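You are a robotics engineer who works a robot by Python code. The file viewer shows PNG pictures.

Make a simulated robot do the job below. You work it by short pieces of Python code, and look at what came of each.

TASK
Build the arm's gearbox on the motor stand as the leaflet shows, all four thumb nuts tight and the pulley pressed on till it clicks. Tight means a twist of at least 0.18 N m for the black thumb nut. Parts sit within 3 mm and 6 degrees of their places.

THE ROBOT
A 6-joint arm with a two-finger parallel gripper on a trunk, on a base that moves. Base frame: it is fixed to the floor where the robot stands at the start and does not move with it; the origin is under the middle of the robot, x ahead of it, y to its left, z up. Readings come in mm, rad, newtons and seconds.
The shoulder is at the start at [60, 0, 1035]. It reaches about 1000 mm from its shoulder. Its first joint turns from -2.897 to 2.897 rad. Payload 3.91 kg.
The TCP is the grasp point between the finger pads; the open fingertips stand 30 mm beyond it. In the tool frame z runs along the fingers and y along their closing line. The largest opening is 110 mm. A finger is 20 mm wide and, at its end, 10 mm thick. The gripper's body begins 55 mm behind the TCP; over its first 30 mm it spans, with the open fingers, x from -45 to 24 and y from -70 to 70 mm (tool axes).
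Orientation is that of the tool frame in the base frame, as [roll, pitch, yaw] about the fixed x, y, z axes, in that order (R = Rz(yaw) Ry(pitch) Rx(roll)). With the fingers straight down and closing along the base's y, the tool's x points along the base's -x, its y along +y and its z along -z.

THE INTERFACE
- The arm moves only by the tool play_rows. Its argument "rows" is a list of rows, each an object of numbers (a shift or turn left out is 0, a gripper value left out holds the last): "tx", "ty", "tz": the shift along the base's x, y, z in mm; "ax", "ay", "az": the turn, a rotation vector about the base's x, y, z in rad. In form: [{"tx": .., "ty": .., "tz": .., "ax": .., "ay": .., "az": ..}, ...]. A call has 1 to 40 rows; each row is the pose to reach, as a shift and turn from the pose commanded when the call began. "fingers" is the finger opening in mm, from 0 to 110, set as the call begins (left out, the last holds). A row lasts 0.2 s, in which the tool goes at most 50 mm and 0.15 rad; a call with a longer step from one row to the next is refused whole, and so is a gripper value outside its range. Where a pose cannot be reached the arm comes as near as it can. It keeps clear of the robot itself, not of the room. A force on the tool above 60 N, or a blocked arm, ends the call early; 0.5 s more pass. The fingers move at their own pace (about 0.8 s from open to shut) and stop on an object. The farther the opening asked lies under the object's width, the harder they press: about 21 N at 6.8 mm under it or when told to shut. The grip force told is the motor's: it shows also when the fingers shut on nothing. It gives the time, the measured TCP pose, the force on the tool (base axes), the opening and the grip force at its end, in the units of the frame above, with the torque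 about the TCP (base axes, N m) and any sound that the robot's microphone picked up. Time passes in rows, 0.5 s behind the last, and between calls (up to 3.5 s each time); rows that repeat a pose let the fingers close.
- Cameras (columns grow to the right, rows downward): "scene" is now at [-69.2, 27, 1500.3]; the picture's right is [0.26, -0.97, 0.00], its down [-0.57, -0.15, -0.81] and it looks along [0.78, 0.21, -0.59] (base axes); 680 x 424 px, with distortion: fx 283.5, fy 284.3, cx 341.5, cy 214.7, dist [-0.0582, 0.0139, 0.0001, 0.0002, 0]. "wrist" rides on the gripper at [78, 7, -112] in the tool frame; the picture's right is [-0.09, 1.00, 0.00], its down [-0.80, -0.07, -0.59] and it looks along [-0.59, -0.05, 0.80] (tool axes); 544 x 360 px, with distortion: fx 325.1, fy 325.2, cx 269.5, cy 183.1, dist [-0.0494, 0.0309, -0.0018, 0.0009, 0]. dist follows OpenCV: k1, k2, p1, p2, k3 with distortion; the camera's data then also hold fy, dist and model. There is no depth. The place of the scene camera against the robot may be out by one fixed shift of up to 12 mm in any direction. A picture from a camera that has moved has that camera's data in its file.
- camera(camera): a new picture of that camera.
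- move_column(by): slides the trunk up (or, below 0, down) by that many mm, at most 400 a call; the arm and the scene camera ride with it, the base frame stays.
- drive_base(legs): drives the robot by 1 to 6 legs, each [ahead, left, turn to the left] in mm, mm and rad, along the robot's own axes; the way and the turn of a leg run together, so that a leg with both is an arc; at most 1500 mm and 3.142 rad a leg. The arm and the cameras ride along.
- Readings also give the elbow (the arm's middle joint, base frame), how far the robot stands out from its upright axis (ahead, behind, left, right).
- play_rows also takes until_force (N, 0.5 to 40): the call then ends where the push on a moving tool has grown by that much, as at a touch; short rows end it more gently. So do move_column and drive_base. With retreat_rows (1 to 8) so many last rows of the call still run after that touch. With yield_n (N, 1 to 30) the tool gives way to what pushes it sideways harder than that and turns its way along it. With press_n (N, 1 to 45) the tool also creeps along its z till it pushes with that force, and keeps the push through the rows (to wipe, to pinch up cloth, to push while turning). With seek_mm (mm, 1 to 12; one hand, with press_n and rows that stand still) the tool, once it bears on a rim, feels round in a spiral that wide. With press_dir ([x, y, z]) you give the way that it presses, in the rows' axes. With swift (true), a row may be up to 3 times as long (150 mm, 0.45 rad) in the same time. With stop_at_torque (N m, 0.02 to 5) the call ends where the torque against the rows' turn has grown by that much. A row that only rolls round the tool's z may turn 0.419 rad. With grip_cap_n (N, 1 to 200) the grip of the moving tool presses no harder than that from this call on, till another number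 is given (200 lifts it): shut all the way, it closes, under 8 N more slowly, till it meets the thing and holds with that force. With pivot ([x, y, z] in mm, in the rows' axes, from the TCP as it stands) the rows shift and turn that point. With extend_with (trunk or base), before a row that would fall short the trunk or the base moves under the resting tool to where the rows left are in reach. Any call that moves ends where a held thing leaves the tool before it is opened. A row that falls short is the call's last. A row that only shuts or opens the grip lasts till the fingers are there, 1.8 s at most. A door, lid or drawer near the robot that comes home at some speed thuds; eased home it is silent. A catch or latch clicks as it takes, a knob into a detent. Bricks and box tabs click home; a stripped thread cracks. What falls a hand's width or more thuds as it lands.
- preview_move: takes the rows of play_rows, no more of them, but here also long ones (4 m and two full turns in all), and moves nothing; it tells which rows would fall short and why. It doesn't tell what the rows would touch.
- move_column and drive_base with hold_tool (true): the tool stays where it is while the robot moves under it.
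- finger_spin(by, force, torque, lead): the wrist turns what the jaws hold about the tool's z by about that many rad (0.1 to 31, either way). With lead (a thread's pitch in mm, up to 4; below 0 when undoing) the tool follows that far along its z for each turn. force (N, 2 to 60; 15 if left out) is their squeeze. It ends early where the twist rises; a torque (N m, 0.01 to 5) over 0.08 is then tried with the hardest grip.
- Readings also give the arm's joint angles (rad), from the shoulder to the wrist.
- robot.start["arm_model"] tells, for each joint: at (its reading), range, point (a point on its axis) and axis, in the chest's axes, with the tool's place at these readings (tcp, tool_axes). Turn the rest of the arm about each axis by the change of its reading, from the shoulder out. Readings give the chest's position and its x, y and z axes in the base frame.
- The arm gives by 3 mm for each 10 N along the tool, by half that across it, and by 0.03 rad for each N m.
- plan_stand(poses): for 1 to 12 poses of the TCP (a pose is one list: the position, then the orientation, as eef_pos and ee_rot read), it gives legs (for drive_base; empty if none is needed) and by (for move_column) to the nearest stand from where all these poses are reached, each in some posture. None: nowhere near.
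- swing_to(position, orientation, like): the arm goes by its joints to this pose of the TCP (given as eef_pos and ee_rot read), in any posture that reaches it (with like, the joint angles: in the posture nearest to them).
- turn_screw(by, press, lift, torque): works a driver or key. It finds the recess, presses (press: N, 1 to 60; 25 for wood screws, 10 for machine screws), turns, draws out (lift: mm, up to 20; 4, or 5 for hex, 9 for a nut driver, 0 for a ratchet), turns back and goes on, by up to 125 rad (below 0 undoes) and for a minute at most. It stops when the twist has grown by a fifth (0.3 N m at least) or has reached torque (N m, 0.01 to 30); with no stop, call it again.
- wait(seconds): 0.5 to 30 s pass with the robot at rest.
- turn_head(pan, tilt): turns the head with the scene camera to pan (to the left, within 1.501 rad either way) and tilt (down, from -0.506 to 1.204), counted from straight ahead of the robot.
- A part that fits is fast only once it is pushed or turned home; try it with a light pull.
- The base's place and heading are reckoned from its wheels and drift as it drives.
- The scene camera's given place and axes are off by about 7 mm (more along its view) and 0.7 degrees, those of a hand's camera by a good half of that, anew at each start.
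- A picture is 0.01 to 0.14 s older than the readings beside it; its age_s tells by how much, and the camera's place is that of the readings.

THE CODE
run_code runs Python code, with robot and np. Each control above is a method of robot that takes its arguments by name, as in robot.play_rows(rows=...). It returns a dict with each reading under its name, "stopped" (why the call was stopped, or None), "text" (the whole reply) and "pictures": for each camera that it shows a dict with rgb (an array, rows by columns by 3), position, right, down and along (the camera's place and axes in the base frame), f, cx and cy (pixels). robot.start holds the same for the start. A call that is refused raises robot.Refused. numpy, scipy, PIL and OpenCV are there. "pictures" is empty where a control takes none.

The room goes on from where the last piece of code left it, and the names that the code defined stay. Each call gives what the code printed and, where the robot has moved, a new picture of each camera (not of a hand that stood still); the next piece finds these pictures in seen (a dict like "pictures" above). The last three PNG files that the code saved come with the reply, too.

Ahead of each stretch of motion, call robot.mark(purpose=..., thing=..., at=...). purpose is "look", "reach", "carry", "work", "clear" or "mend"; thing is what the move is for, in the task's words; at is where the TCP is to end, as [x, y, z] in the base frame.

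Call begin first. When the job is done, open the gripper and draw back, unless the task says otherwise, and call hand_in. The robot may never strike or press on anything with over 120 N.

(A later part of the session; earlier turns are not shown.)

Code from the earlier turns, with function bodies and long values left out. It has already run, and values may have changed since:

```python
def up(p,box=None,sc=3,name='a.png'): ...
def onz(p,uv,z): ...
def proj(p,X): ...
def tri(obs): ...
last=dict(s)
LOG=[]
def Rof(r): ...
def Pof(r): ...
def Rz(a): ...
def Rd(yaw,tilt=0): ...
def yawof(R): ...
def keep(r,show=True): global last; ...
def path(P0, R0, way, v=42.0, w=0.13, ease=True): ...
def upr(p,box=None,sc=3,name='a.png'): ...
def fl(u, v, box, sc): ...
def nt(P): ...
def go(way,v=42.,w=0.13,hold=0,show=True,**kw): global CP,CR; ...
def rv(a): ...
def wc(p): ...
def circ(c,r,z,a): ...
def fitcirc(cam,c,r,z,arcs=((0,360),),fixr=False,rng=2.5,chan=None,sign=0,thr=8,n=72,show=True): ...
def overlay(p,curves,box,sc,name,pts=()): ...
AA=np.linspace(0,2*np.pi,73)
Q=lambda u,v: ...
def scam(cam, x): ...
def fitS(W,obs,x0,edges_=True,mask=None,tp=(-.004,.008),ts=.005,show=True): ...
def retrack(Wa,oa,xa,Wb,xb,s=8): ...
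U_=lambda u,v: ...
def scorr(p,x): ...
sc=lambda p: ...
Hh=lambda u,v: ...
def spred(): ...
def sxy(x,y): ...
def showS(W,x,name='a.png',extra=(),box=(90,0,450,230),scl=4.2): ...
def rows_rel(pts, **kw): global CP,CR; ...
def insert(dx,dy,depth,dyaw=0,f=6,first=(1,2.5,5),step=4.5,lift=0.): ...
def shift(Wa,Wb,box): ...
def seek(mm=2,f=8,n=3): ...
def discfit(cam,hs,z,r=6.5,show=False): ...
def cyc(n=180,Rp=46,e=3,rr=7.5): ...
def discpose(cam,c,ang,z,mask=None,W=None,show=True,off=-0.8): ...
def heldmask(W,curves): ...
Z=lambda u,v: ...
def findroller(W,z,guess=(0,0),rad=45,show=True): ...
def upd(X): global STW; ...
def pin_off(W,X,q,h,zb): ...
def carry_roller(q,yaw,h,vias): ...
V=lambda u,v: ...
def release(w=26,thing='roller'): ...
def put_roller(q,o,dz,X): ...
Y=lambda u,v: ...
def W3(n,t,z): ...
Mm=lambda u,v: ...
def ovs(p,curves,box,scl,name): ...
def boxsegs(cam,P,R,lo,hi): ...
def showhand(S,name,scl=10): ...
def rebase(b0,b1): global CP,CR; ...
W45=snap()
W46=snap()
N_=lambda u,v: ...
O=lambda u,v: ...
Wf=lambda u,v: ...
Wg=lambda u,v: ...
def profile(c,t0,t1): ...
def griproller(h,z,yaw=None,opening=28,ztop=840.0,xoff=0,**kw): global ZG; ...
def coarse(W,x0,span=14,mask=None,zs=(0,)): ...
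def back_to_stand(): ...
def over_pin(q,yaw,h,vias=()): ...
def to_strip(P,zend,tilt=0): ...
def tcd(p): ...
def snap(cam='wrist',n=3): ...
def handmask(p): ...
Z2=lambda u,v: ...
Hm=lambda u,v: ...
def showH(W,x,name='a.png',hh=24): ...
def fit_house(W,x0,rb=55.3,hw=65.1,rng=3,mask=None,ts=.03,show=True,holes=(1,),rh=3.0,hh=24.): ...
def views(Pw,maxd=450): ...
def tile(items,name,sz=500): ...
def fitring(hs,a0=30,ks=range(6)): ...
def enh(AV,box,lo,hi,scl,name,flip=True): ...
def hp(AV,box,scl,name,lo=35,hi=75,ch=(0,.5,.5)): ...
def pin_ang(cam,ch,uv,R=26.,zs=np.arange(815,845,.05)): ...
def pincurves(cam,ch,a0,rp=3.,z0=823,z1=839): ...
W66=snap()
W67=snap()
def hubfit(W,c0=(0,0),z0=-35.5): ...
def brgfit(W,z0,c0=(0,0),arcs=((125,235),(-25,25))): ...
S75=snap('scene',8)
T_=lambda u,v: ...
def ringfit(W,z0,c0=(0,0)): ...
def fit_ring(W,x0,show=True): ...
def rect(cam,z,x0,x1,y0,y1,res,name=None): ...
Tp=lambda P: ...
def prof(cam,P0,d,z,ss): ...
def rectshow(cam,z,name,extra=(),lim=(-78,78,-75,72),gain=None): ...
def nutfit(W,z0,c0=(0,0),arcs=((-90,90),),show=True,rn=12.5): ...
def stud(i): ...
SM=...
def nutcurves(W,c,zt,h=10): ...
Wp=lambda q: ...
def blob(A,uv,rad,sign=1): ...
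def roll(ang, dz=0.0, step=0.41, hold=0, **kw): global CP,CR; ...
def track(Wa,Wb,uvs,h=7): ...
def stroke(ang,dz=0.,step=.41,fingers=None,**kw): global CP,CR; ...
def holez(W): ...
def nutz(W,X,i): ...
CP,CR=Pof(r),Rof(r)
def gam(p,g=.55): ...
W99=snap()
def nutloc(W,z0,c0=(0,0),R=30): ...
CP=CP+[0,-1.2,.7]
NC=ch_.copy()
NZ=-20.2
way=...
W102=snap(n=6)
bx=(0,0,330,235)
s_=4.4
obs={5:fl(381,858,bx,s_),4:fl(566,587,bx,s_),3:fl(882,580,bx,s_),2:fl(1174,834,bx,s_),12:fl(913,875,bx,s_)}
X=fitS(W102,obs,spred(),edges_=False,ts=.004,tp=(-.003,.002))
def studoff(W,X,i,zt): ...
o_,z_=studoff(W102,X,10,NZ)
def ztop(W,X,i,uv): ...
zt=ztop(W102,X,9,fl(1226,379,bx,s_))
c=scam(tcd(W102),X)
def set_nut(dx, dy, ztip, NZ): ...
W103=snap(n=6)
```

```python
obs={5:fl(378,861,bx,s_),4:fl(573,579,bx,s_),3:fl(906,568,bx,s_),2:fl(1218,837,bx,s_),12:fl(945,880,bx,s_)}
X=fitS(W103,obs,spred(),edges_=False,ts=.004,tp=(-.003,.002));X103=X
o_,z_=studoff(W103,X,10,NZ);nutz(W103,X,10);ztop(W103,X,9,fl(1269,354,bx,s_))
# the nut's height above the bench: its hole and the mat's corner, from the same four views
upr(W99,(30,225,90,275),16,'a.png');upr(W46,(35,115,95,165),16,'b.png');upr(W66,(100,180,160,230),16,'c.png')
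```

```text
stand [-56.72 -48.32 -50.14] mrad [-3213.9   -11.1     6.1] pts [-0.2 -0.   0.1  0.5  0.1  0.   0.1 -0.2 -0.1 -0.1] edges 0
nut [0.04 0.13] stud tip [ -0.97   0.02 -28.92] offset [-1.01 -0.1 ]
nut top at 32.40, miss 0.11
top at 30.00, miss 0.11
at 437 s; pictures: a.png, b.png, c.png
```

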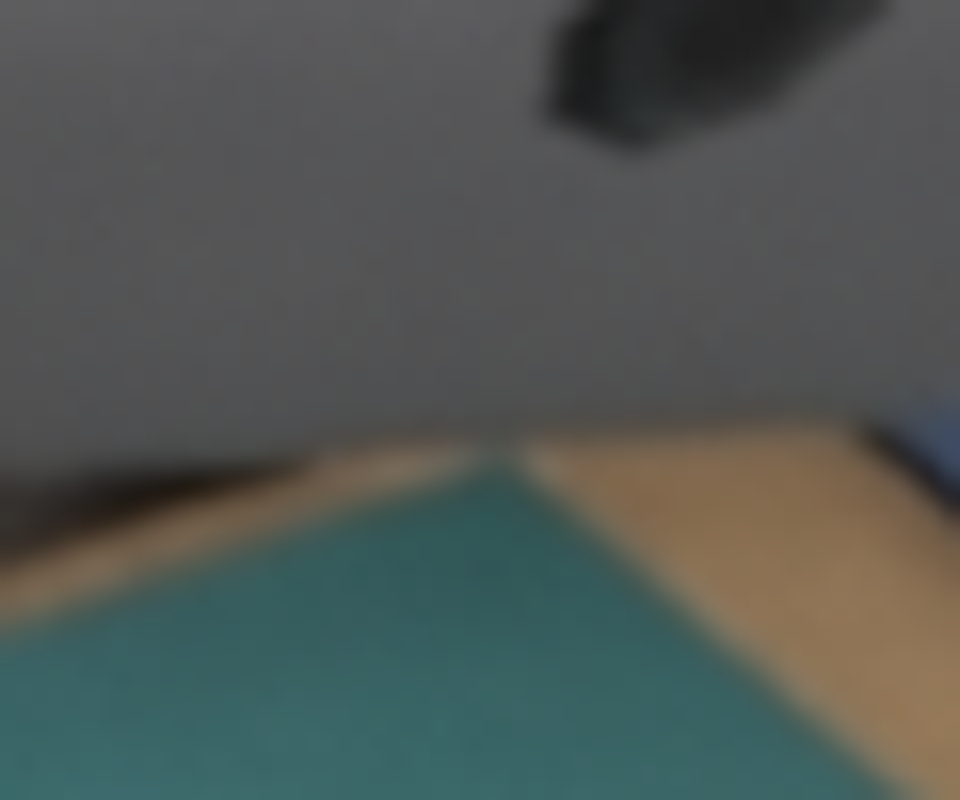

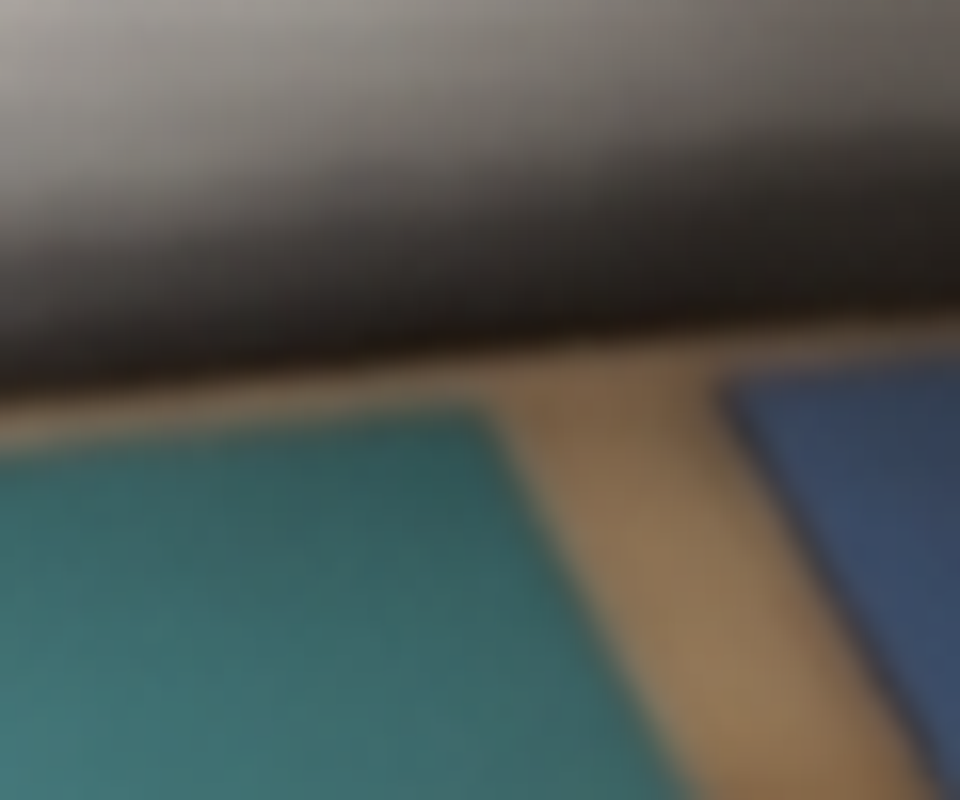

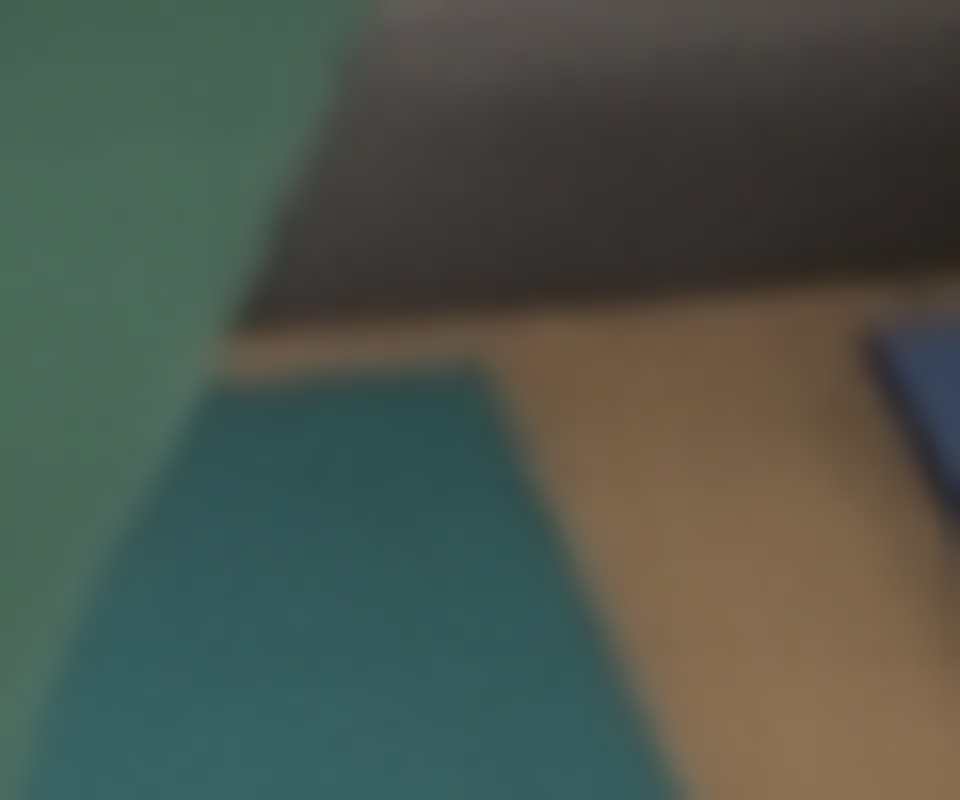

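```python
Q_,e_=tri([(wc(W99),fl(515,440,(30,225,90,275),16)),(wc(W46),fl(485,402,(35,115,95,165),16)),(wc(W66),fl(480,358,(100,180,160,230),16))]);print('mat',nt(Q_),Q_[2],e_)
def holepx(W,uv):
    return blob(W['rgb'].astype(float),np.array(uv,float),3.5,-1)
Q_,e_=tri([(wc(W99),holepx(W99,(266.5,121))),(wc(W46),holepx(W46,(214.5,95))),(wc(W66),holepx(W66,(414.5,143.5))),(wc(W67),holepx(W67,(433,167)))]);print('nut',nt(Q_),Q_[2],e_)
def pturn(ang,step=.3,sh=(0,0),f=5,tq=.2,fingers=None):
    global CP,CR
    n=int(np.ceil(abs(ang)/step));rows=([dict(tz=0.)] if fingers is not None else [])+[dict(az=-ang*(i+1)/n,tx=sh[0]*min(1,(i+1)/3),ty=sh[1]*min(1,(i+1)/3)) for i in range(n)]
    kw=dict(press_n=f,stop_at_torque=tq)
    if fingers is not None: kw['fingers']=fingers
    r=robot.play_rows(rows=rows,**kw);CP,CR=Pof(r),Rof(r)
    keep(r,False);print('pos',Pof(r),'yaw %.3f'%yawof(Rof(r)),'F',r['wrist_force'],'T',r['torque'],'w',r['width'],r['finger_force'],'j7',r['joint angles'][-1],'t',r['time'],r['stopped'],[l for l in r['text'].split('\n') if 'sound' in l or 'heard' in l]);return r
robot.mark(purpose='work',thing='black thumb nut',at=(CP-[0,0,2]).tolist())
r=pturn(5.4,sh=(-.75,-.7))
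W104=snap(n=6);upr(W104,None,2.6,'a.png')
```

```text
mat [1133.66  168.88] 823.4465972966192 [array([-1. , -0.7]), array([0.9, 0.5]), array([-0.5,  0.3])]
nut [1086.94  377.02] 839.7418795809991 [array([-0.7, -0. ]), array([ 0.4, -0.3]), array([-0.4,  0.9]), array([ 0.3, -0.3])]
pos [673.8 185.8 949.2] yaw 3.088 F [-4.6, -5.6, 4.0] T [-0.08, 0.2, 0.02] w 24.4 21.2 j7 2.782 t 441.6 None []
at 442 s; pictures: scene, wrist, a.png
```

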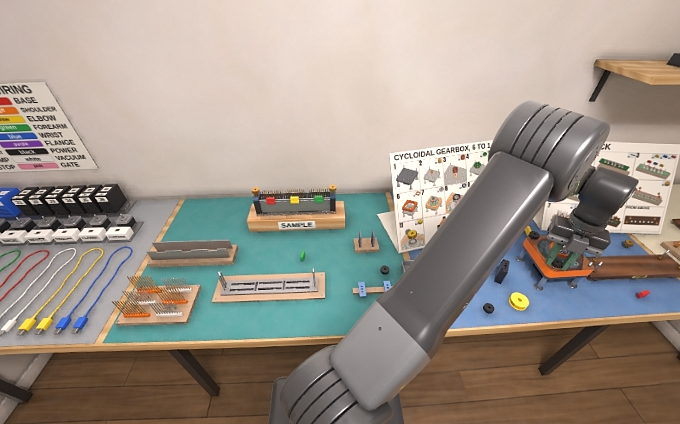

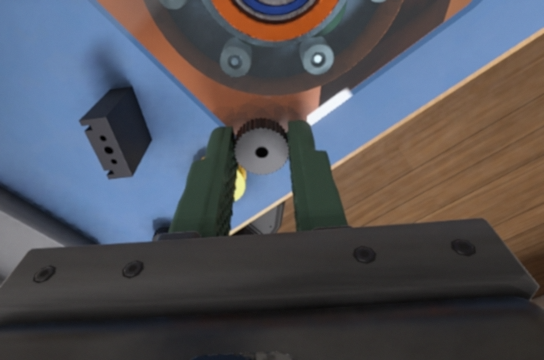

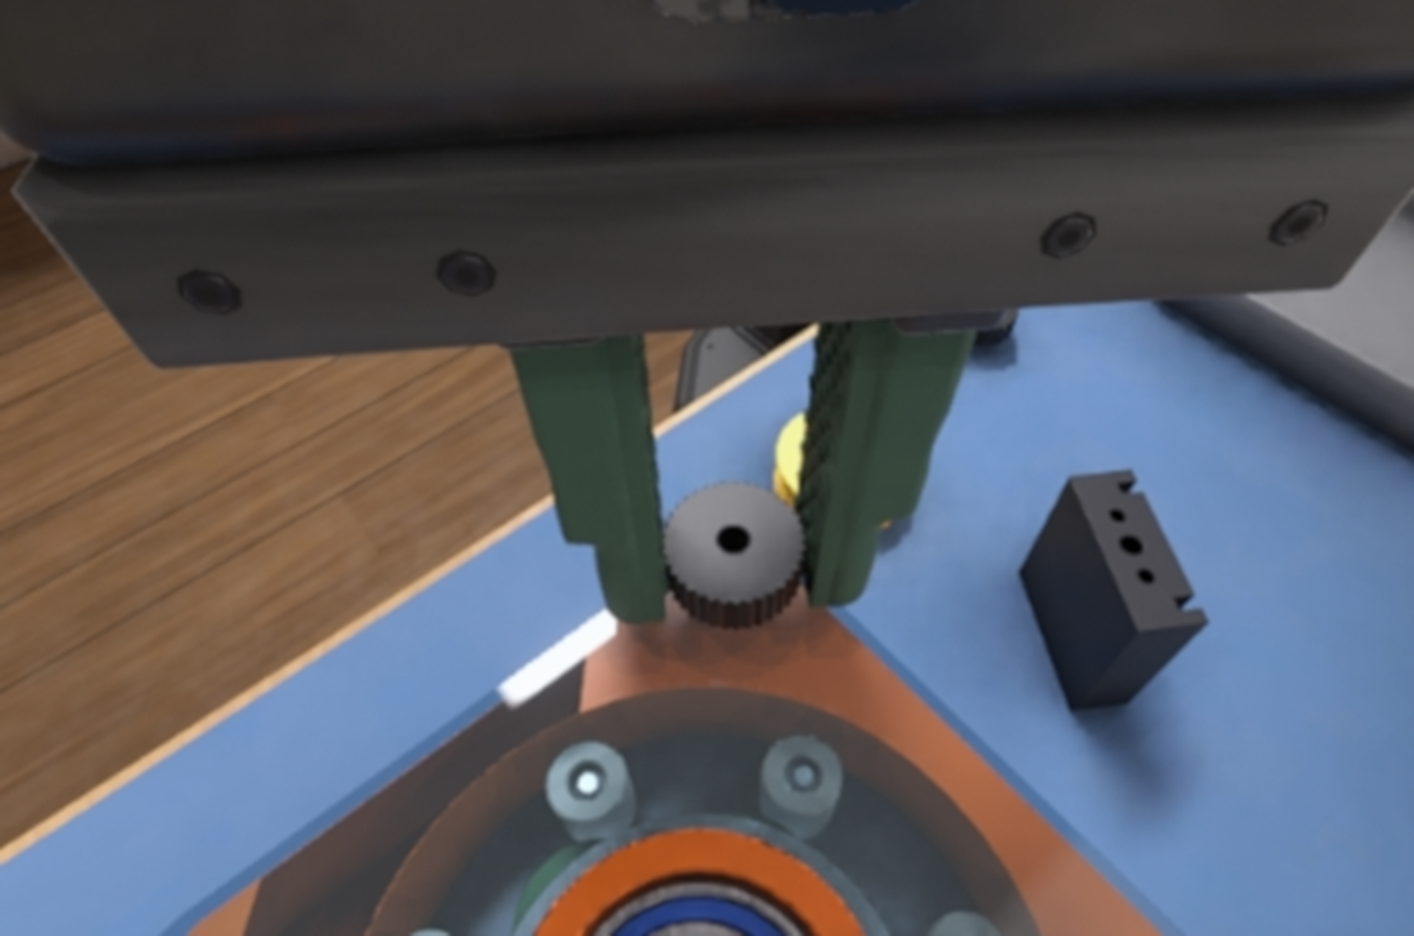

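```python
def back(ang,sh=(0,0,0),fingers=33):
    global CP,CR
    n=int(np.ceil(ang/.41));rows=[dict(tz=0.)]+[dict(az=ang*(i+1)/n,tx=sh[0]*min(1,(i+1)/4),ty=sh[1]*min(1,(i+1)/4),tz=sh[2]*min(1,(i+1)/4)) for i in range(n)]
    r=robot.play_rows(rows=rows,fingers=fingers);CP,CR=Pof(r),Rof(r)
    keep(r,False);print('pos',Pof(r),'yaw %.3f'%yawof(Rof(r)),'z',np.round(Rof(r)[:,2]*1000),'F',r['wrist_force'],'w',r['width'],'j7',r['joint angles'][-1],'t',r['time'],r['stopped']);return r
back(5.45,(-.8,-.9,1.4))
W105=snap(n=6);holez(W105);upr(W105,(0,0,330,235),4.4,'a.png')
```

```text
pos [675.4 186.7 946.6] yaw 2.248 z [  -16.    -3. -1000.] F [0.1, 0.4, -0.1] w 33.6 j7 -2.665 t 446.9 None
   nut top in hand -19.75 (hole [0.25 0.74])
at 447 s; pictures: scene, wrist, a.png
```

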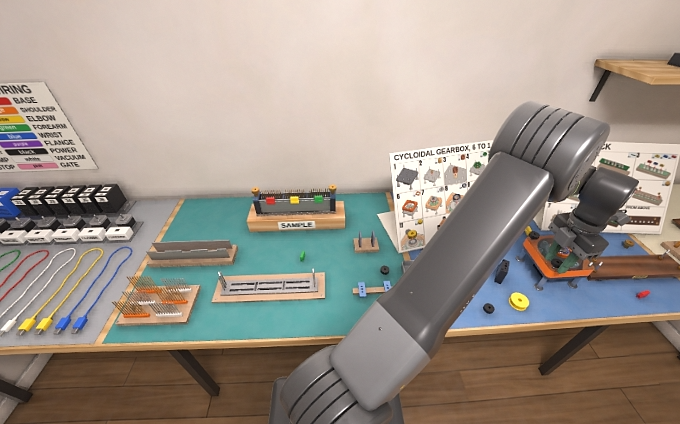

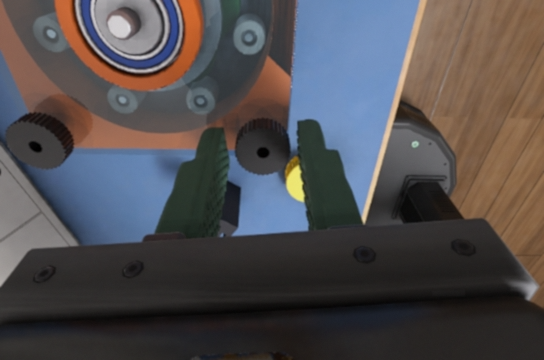

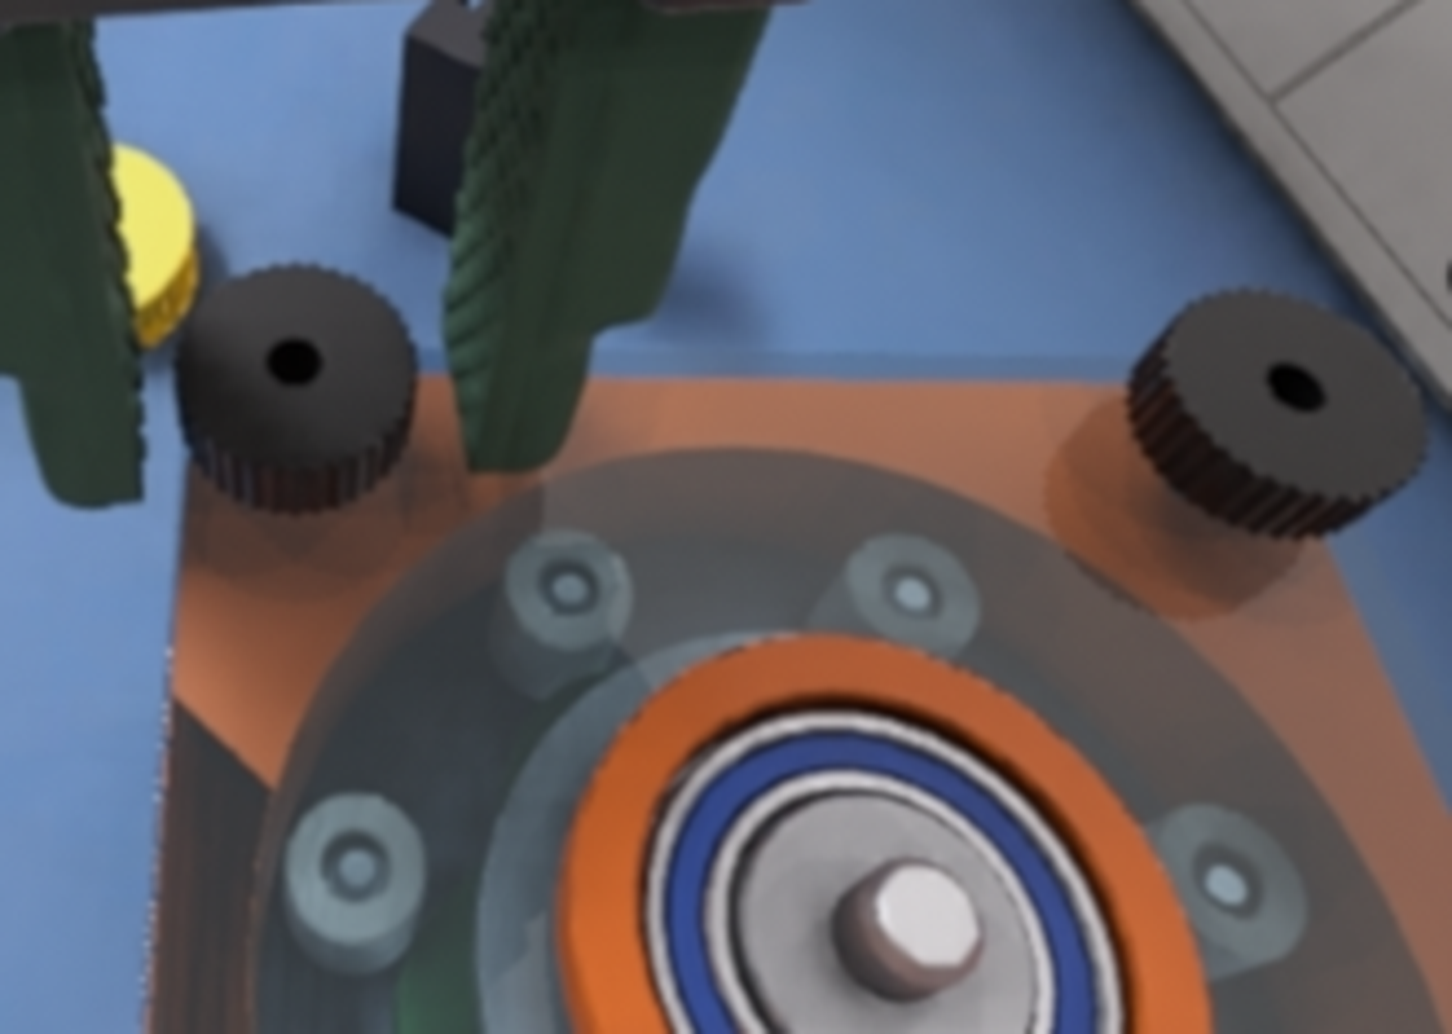

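```python
obs={5:fl(356,868,bx,s_),4:fl(569,589,bx,s_),3:fl(911,593,bx,s_),2:fl(1226,885,bx,s_),12:fl(927,912,bx,s_)}
X=fitS(W105,obs,spred(),edges_=False,ts=.004,tp=(-.012,.008));X105=X
o_,z_=studoff(W105,X,10,-18);nutz(W105,X,10);ztop(W105,X,9,fl(1297,387,bx,s_))
Xq=fitS(W103,{5:fl(378,861,bx,s_),4:fl(573,579,bx,s_),3:fl(906,568,bx,s_),2:fl(1218,837,bx,s_),12:fl(945,880,bx,s_)},X103[:4],edges_=False,ts=.004,tp=(-.012,.008));nutz(W103,Xq,10)
```

```text
stand [-59.55 -45.06 -47.87] mrad [-3259.2   -15.     13.5] pts [-0.1  0.1  0.2  0.1 -0.1 -0.1  0.1  0.  -0.1 -0.1] edges 0
nut [-0.95  0.88] stud tip [ -1.52   0.8  -27.24] offset [-0.58 -0.09]
nut top at 32.10, miss 0.01
top at 30.15, miss 0.30
stand [-56.74 -48.34 -50.13] mrad [-3213.8   -12.7     7.9] pts [-0.2 -0.1  0.1  0.4  0.1 -0.  -0.  -0.1  0.   0. ] edges 0
nut top at 32.50, miss 0.07
at 447 s; pictures: none, as the robot has not moved
```

```python
def centre(dx,dy,dz,tiltfix=.6):
    y=yawof(CR);za=CR[:,2];zt_=np.array([-.002,-.002,-1.])
    Rf=rv(tiltfix*np.cross(za,zt_))
    pv=CP+Rz(y)@[0,0,-22.]
    go([(pv+Rf@(CP-pv)+Rz(y)@[dx,dy,dz],Rf@CR)],show=False);print('centred',Pof(last),np.round(Rof(last)[:,2]*1000))
def fwd(ang,lead=.5,w=21,tq=.2,step=.35):
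    global CP,CR
    n=int(np.ceil(ang/step));rows=[dict(tz=0.)]+[dict(az=-ang*(i+1)/n,tz=-lead*ang/2/np.pi*(i+1)/n) for i in range(n)]
    j0=last['joint angles'][-1]
    r=robot.play_rows(rows=rows,fingers=w,stop_at_torque=tq);CP,CR=Pof(r),Rof(r)
    keep(r,False);print('fwd %.2f'%(r['joint angles'][-1]-j0),'pos',Pof(r),'F',r['wrist_force'],'T',r['torque'],'w',r['width'],r['finger_force'],'t',r['time'],r['stopped'],[l for l in r['text'].split('\n') if 'sound' in l or 'heard' in l]);return r
centre(-1.5,.5,2.5)
Wq=snap();holez(Wq)
r=fwd(5.5);holez(snap())
```

```text
centred [674.4 185.5 949.9] [  -10.    -0. -1000.]
   nut top in hand -20.68 (hole [-0.3 -0.3])
fwd 5.50 pos [674.3 184.2 950.4] F [-1.2, -0.9, 0.0] T [0.0, 0.01, 0.01] w 25.0 12.5 t 452.0 None []
   nut top in hand -21.21 (hole [-0.61  0.22])
at 452 s; pictures: scene, wrist
```

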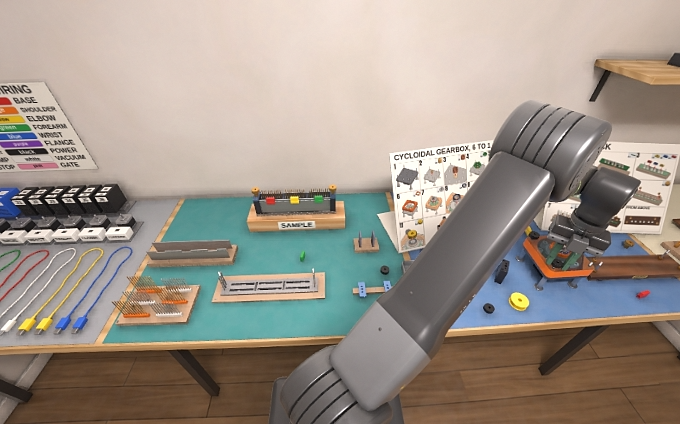

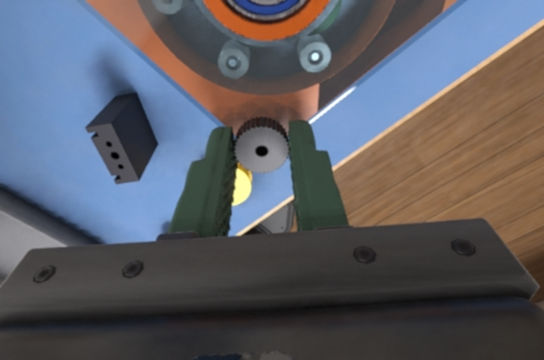

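```python
turned=10.9
for i in range(2):
    back(last['joint angles'][-1]+2.7)
    Wq=snap(n=4);holez(Wq)
    j0=last['joint angles'][-1];r=fwd(5.5);turned+=last['joint angles'][-1]-j0
    if r['stopped']: break
print(turned)
W106=Wq;upr(W106,(0,0,330,235),4.4,'a.png')
```

```text
pos [674.7 186.1 950.3] yaw 2.287 z [   -7.    -5. -1000.] F [-0.3, -0.2, 0.1] w 33.3 j7 -2.709 t 455.9 None
   nut top in hand -21.98 (hole [-1.06  0.55])
fwd 5.51 pos [675.  185.4 949.8] F [0.5, -2.6, 1.1] T [0.03, -0.04, 0.01] w 24.7 10.3 t 460.2 None []
pos [674.8 185.6 949.9] yaw 2.285 z [   -4.     1. -1000.] F [-0.1, -0.3, 0.1] w 32.8 j7 -2.71 t 464.1 None
   nut top in hand -21.93 (hole [-1.04  0.03])
fwd 5.51 pos [675.  185.3 949.3] F [-1.8, -0.3, -0.6] T [0.04, -0.01, 0.05] w 25.1 12.3 t 468.4 None []
21.92
at 468 s; pictures: scene, wrist, a.png
```

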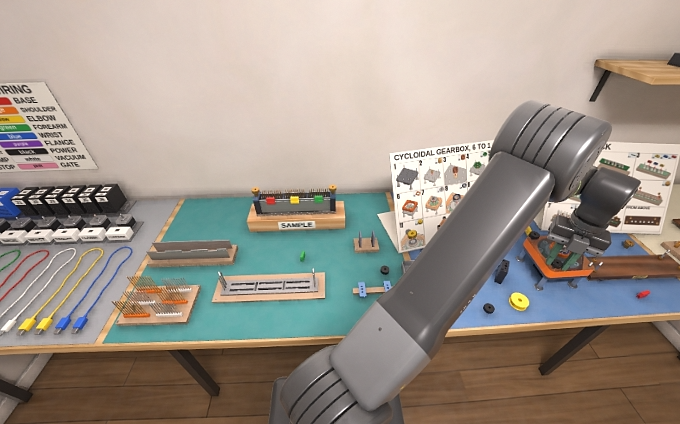

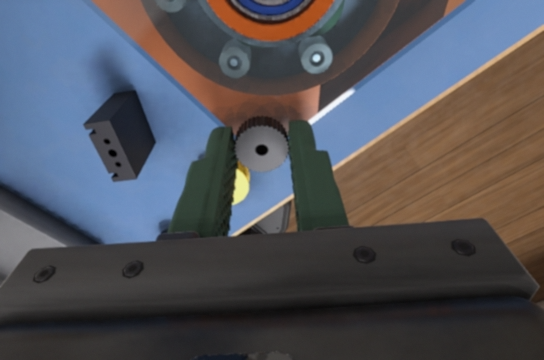

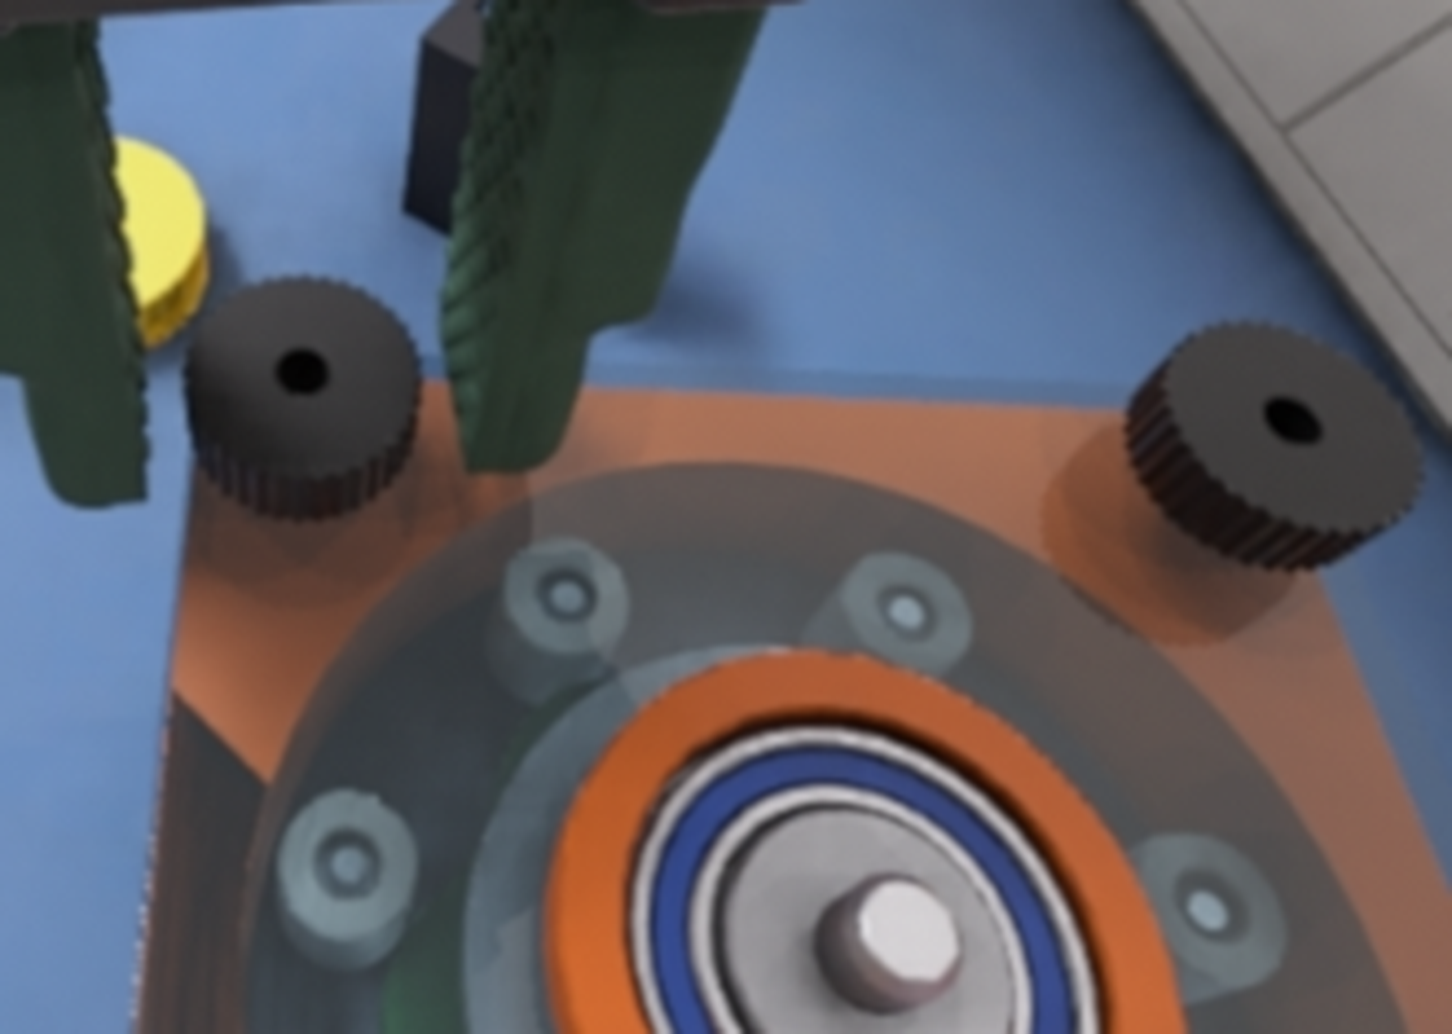

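```python
obs={5:fl(348,864,bx,s_),4:fl(566,596,bx,s_),3:fl(905,612,bx,s_),2:fl(1207,910,bx,s_),12:fl(910,929,bx,s_)}
X=fitS(W106,obs,X105[:4],edges_=False,ts=.004,tp=(-.008,.006));nutz(W106,X,10)
back(last['joint angles'][-1]+2.7)
W107=snap(n=4);holez(W107)
ob2=dict(zip(obs,track(W106,W107,list(obs.values()))))
X=fitS(W107,ob2,X[:4],edges_=False,ts=.004,tp=(-.008,.006));nutz(W107,X,10)
```

```text
stand [-59.93 -43.98 -50.72] mrad [-3287.3    -2.5     6. ] pts [-0.1 -0.2  0.   0.1 -0.2  0.1  0.  -0.   0.2  0. ] edges 0
nut top at 30.70, miss 0.01
pos [675.5 186.5 949.7] yaw 2.281 z [   -5.    -3. -1000.] F [0.2, 0.3, -0.1] w 33.3 j7 -2.704 t 472.5 None
   nut top in hand -23.48 (hole [-1.92  1.11])
stand [-60.65 -42.77 -50.6 ] mrad [-3291.6    -2.6     3.3] pts [-0.2 -0.3  0.2  0.1 -0.3  0.1  0.  -0.1  0.2  0.2] edges 0
nut top at 29.95, miss 0.09
at 472 s; pictures: scene, wrist
```

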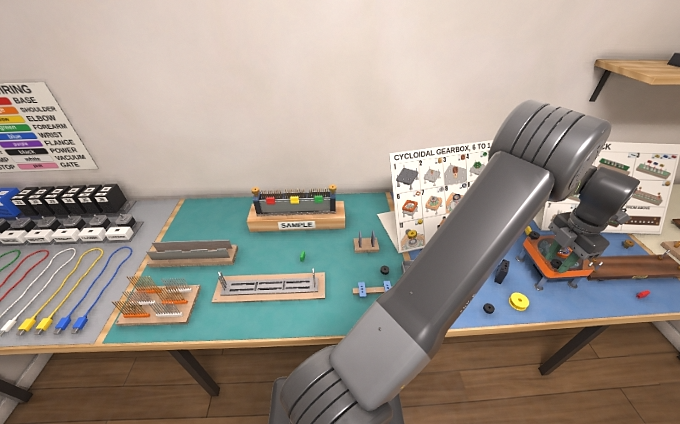

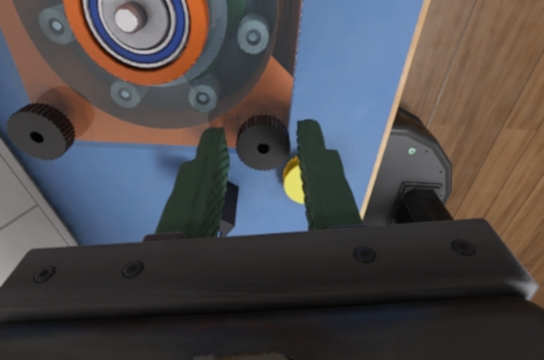

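```python
r=robot.finger_spin(by=12,force=15,torque=0.27,lead=0.8);keep(r);CP,CR=Pof(r),Rof(r);print(r['joint angles'],r['time'])
W108=snap(n=6);holez(W108);upr(W108,None,2.6,'a.png')
```

```text
pos [675.4 184.9 948.6] yaw -2.689 z [  -10.    -4. -1000.] F [-0.6, -0.5, -0.1] T [0.01, 0.0, 0.0] w 38.5 g 0.0 stop the twist at the wrist rose to the torque asked for
   > mean force: [0.2, -0.13, 0.04]
   > fingers rolled: 8.029
   > strokes: 4
   > stopped: the twist at the wrist rose to the torque asked for
[0.974, 0.976, 0.0, 0.922, -0.009, 1.25, 2.267] 502.3
   nut top in hand -20.19 (hole [-0.01  0.23])
at 502 s; pictures: scene, wrist, a.png
```

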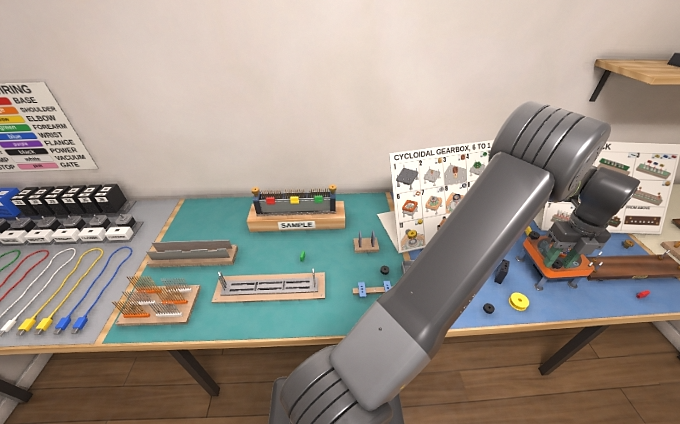

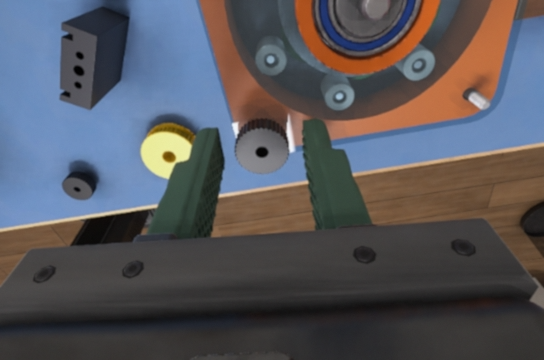

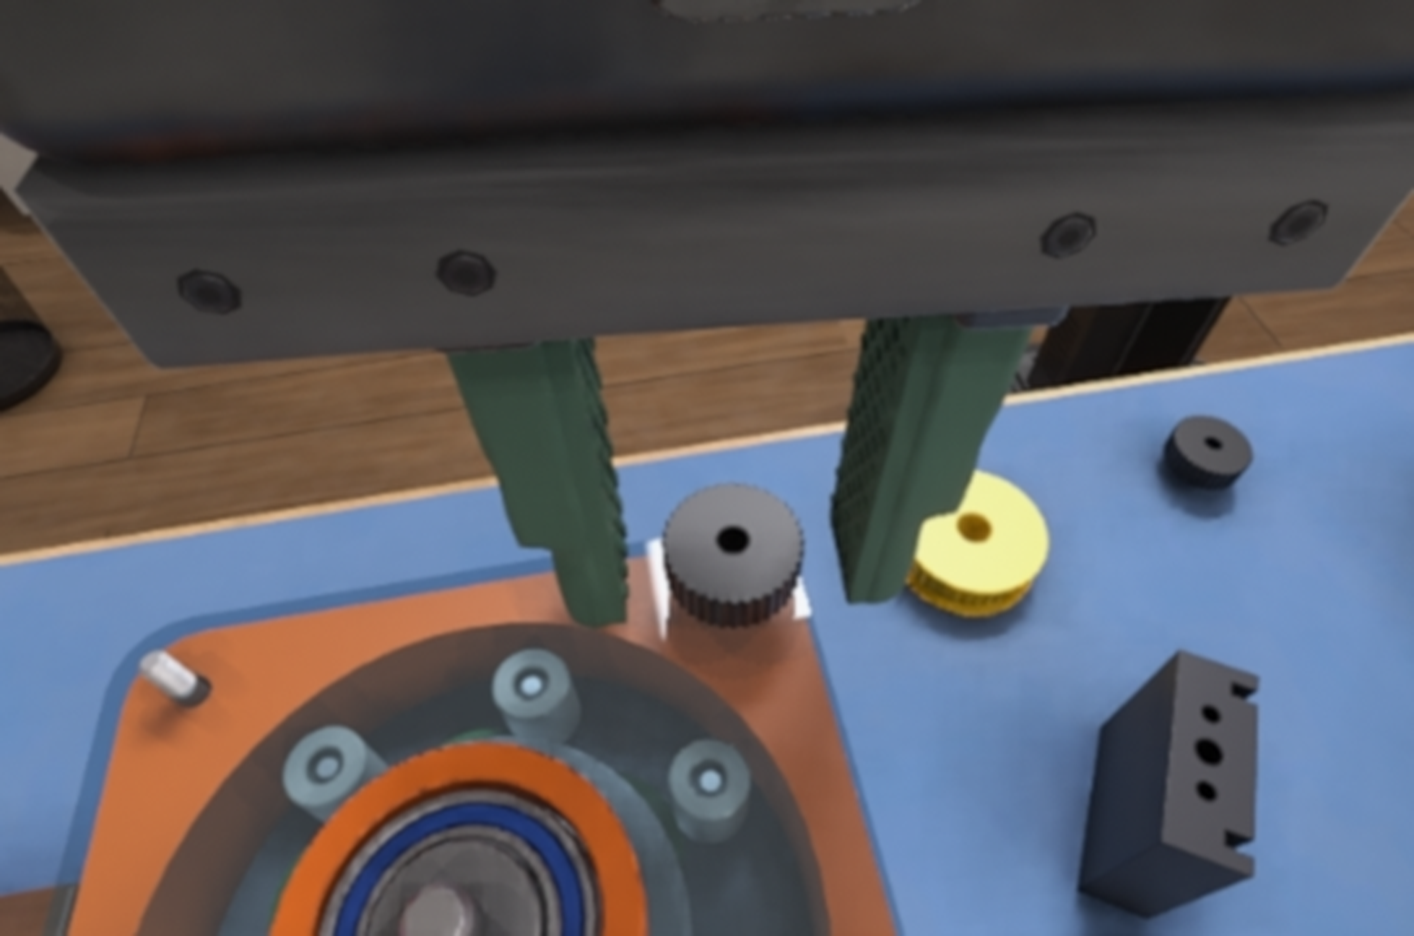

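```python
cs=sc(S75);bx=(340,220,460,320)
up(S75,bx,10,'a.png')
T_=lambda u,v:(bx[0]+(u+.5)/10-.5,bx[1]+(v+.5)/10-.5)
print(nt(onz(cs,T_(455,495),836)))
print(sorted({tuple(np.round(nt(p['position'])/10)*10) for p in LOG if p['rgb'].shape[1]==680}))
c=wc(W108)
print('nut1',nt(onz(c,fl(1213,443,(0,0,544,360),2.6),837)),'pulley',nt(onz(c,fl(974,527,(0,0,544,360),2.6),840)))
upr(W45,(0,0,200,120),7,'b.png')
```

```text
[749.08 234.72]
[(np.float64(-50.0), np.float64(60.0)), (np.float64(-40.0), np.float64(60.0)), (np.float64(160.0), np.float64(-90.0)), (np.float64(160.0), np.float64(-80.0)), (np.float64(180.0), np.float64(0.0)), (np.float64(180.0), np.float64(380.0)), (np.float64(230.0), np.float64(380.0))]
nut1 [609.51 -14.99] pulley [ 627.77 -108.34]
at 502 s; pictures: a.png, b.png
```

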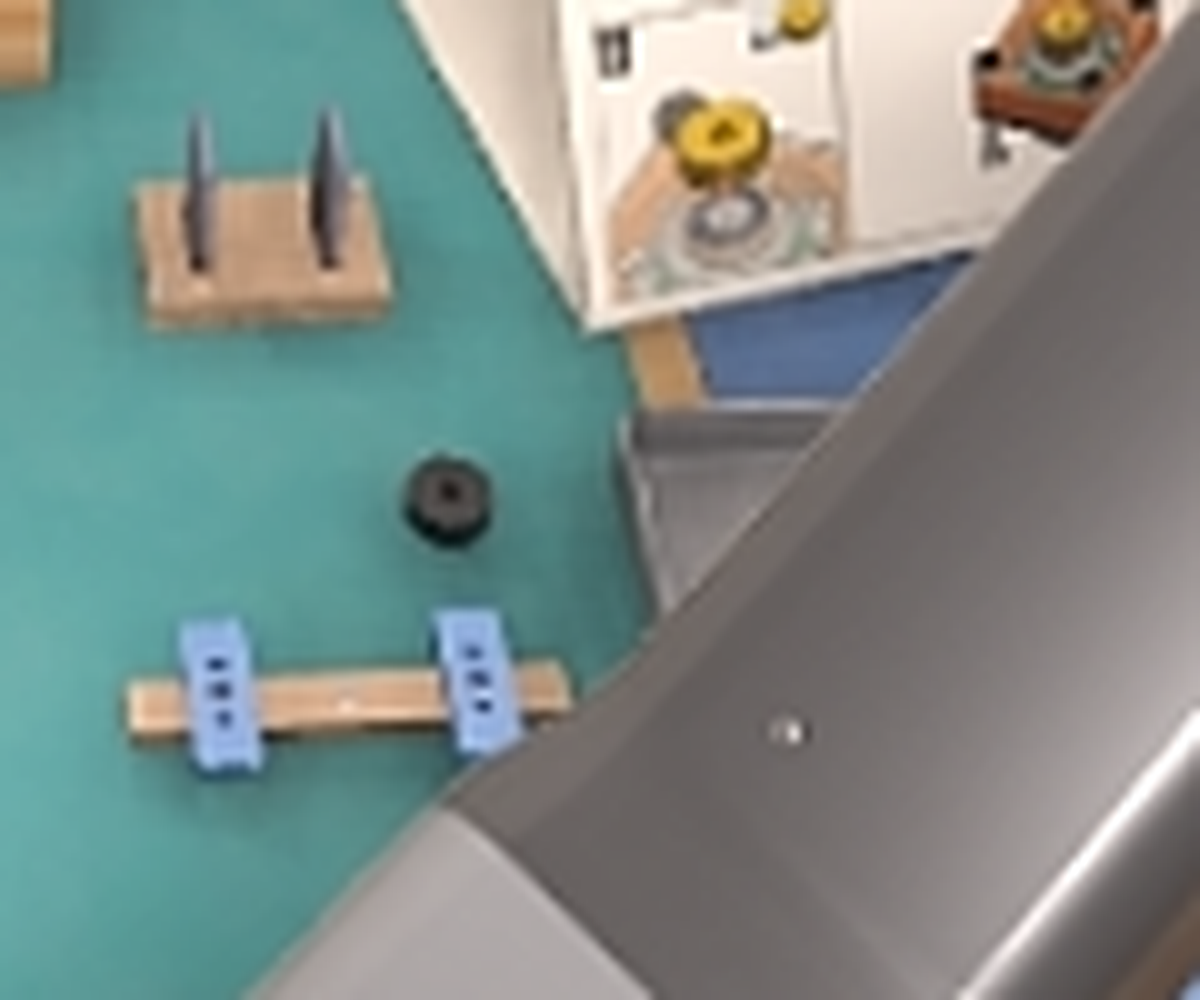

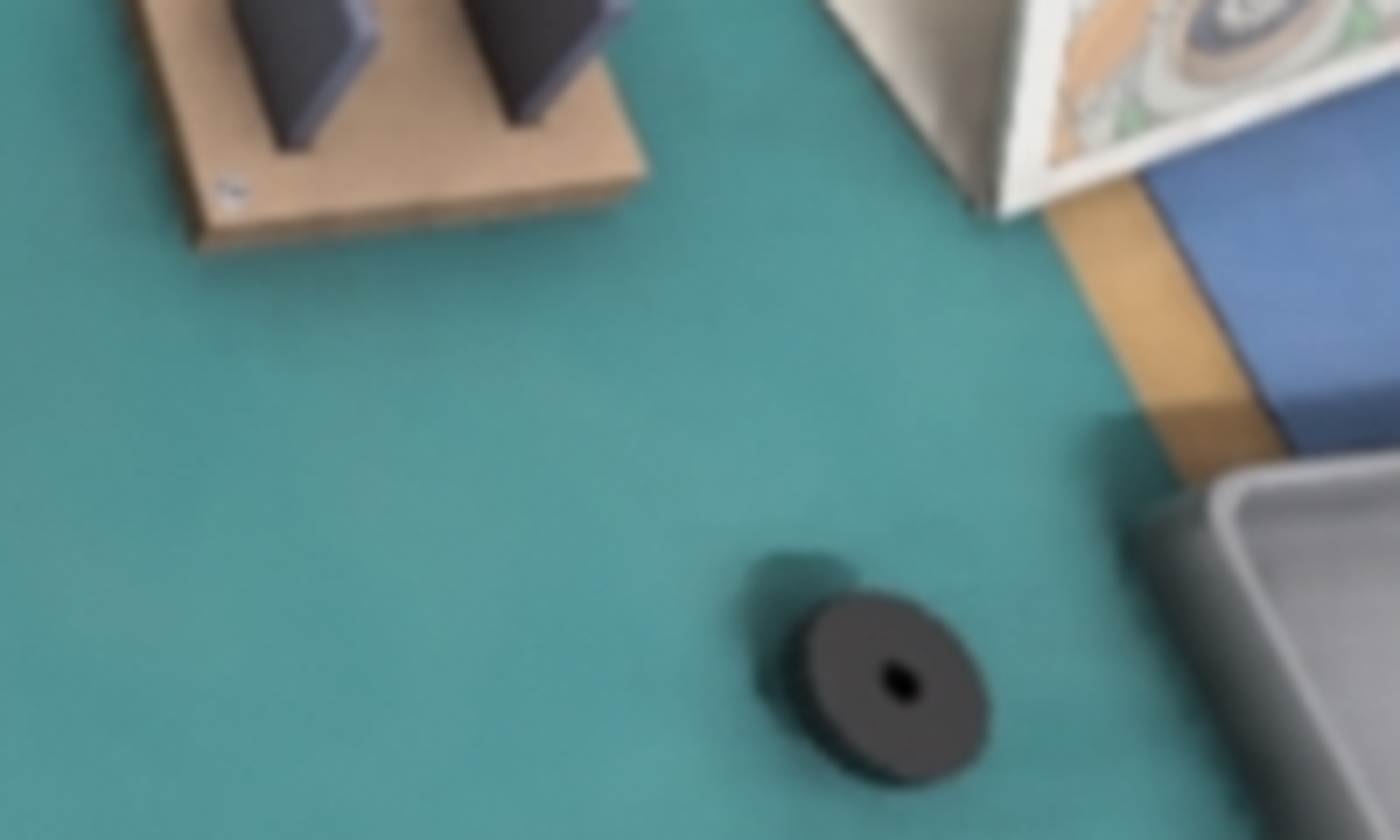

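```python
robot.mark(purpose='reach',thing='black thumb nut',at=W3(749,231,858).tolist())
y0=yawof(CR)
way=[(CP+[0,0,26],Rd(y0+.12)),(W3(690,-100,995),Rd(-2.0)),(W3(715,90,990),Rd(-1.1)),(W3(742,215,950),Rd(-.4)),(W3(747,233,897),Rd(-.2))]
ps=path(CP,CR,way);print(len(ps),[(*np.round(nt(p)).astype(int).tolist(),round(p[2])) for p,_ in ps])
go(way,fingers=38.5)
W109=snap();upr(W109,None,2.4,'a.png')
```

```text
21 [(673, -194, 965), (673, -192, 979), (676, -177, 986), (680, -154, 991), (685, -126, 994), (690, -101, 995), (693, -77, 995), (697, -51, 995), (700, -24, 994), (703, 4, 993), (706, 31, 993), (710, 58, 992), (714, 83, 990), (718, 108, 989), (723, 133, 985), (729, 158, 979), (734, 180, 971), (738, 201, 961), (742, 216, 948), (746, 228, 917), (747, 233, 897)]
pos [517.3 587.9 896.2] yaw -0.199 z [   -6.     2. -1000.] F [-0.6, 1.0, -1.0] T [-0.02, 0.02, -0.01] w 38.5 g 0.0 stop None
   > joints allow a turn about the tool's z of: [2.443, -3.491]
   meas-cmd [ 1.07 -0.15 -0.8 ] [2. 6. 1.]
at 508 s; pictures: scene, wrist, a.png
```

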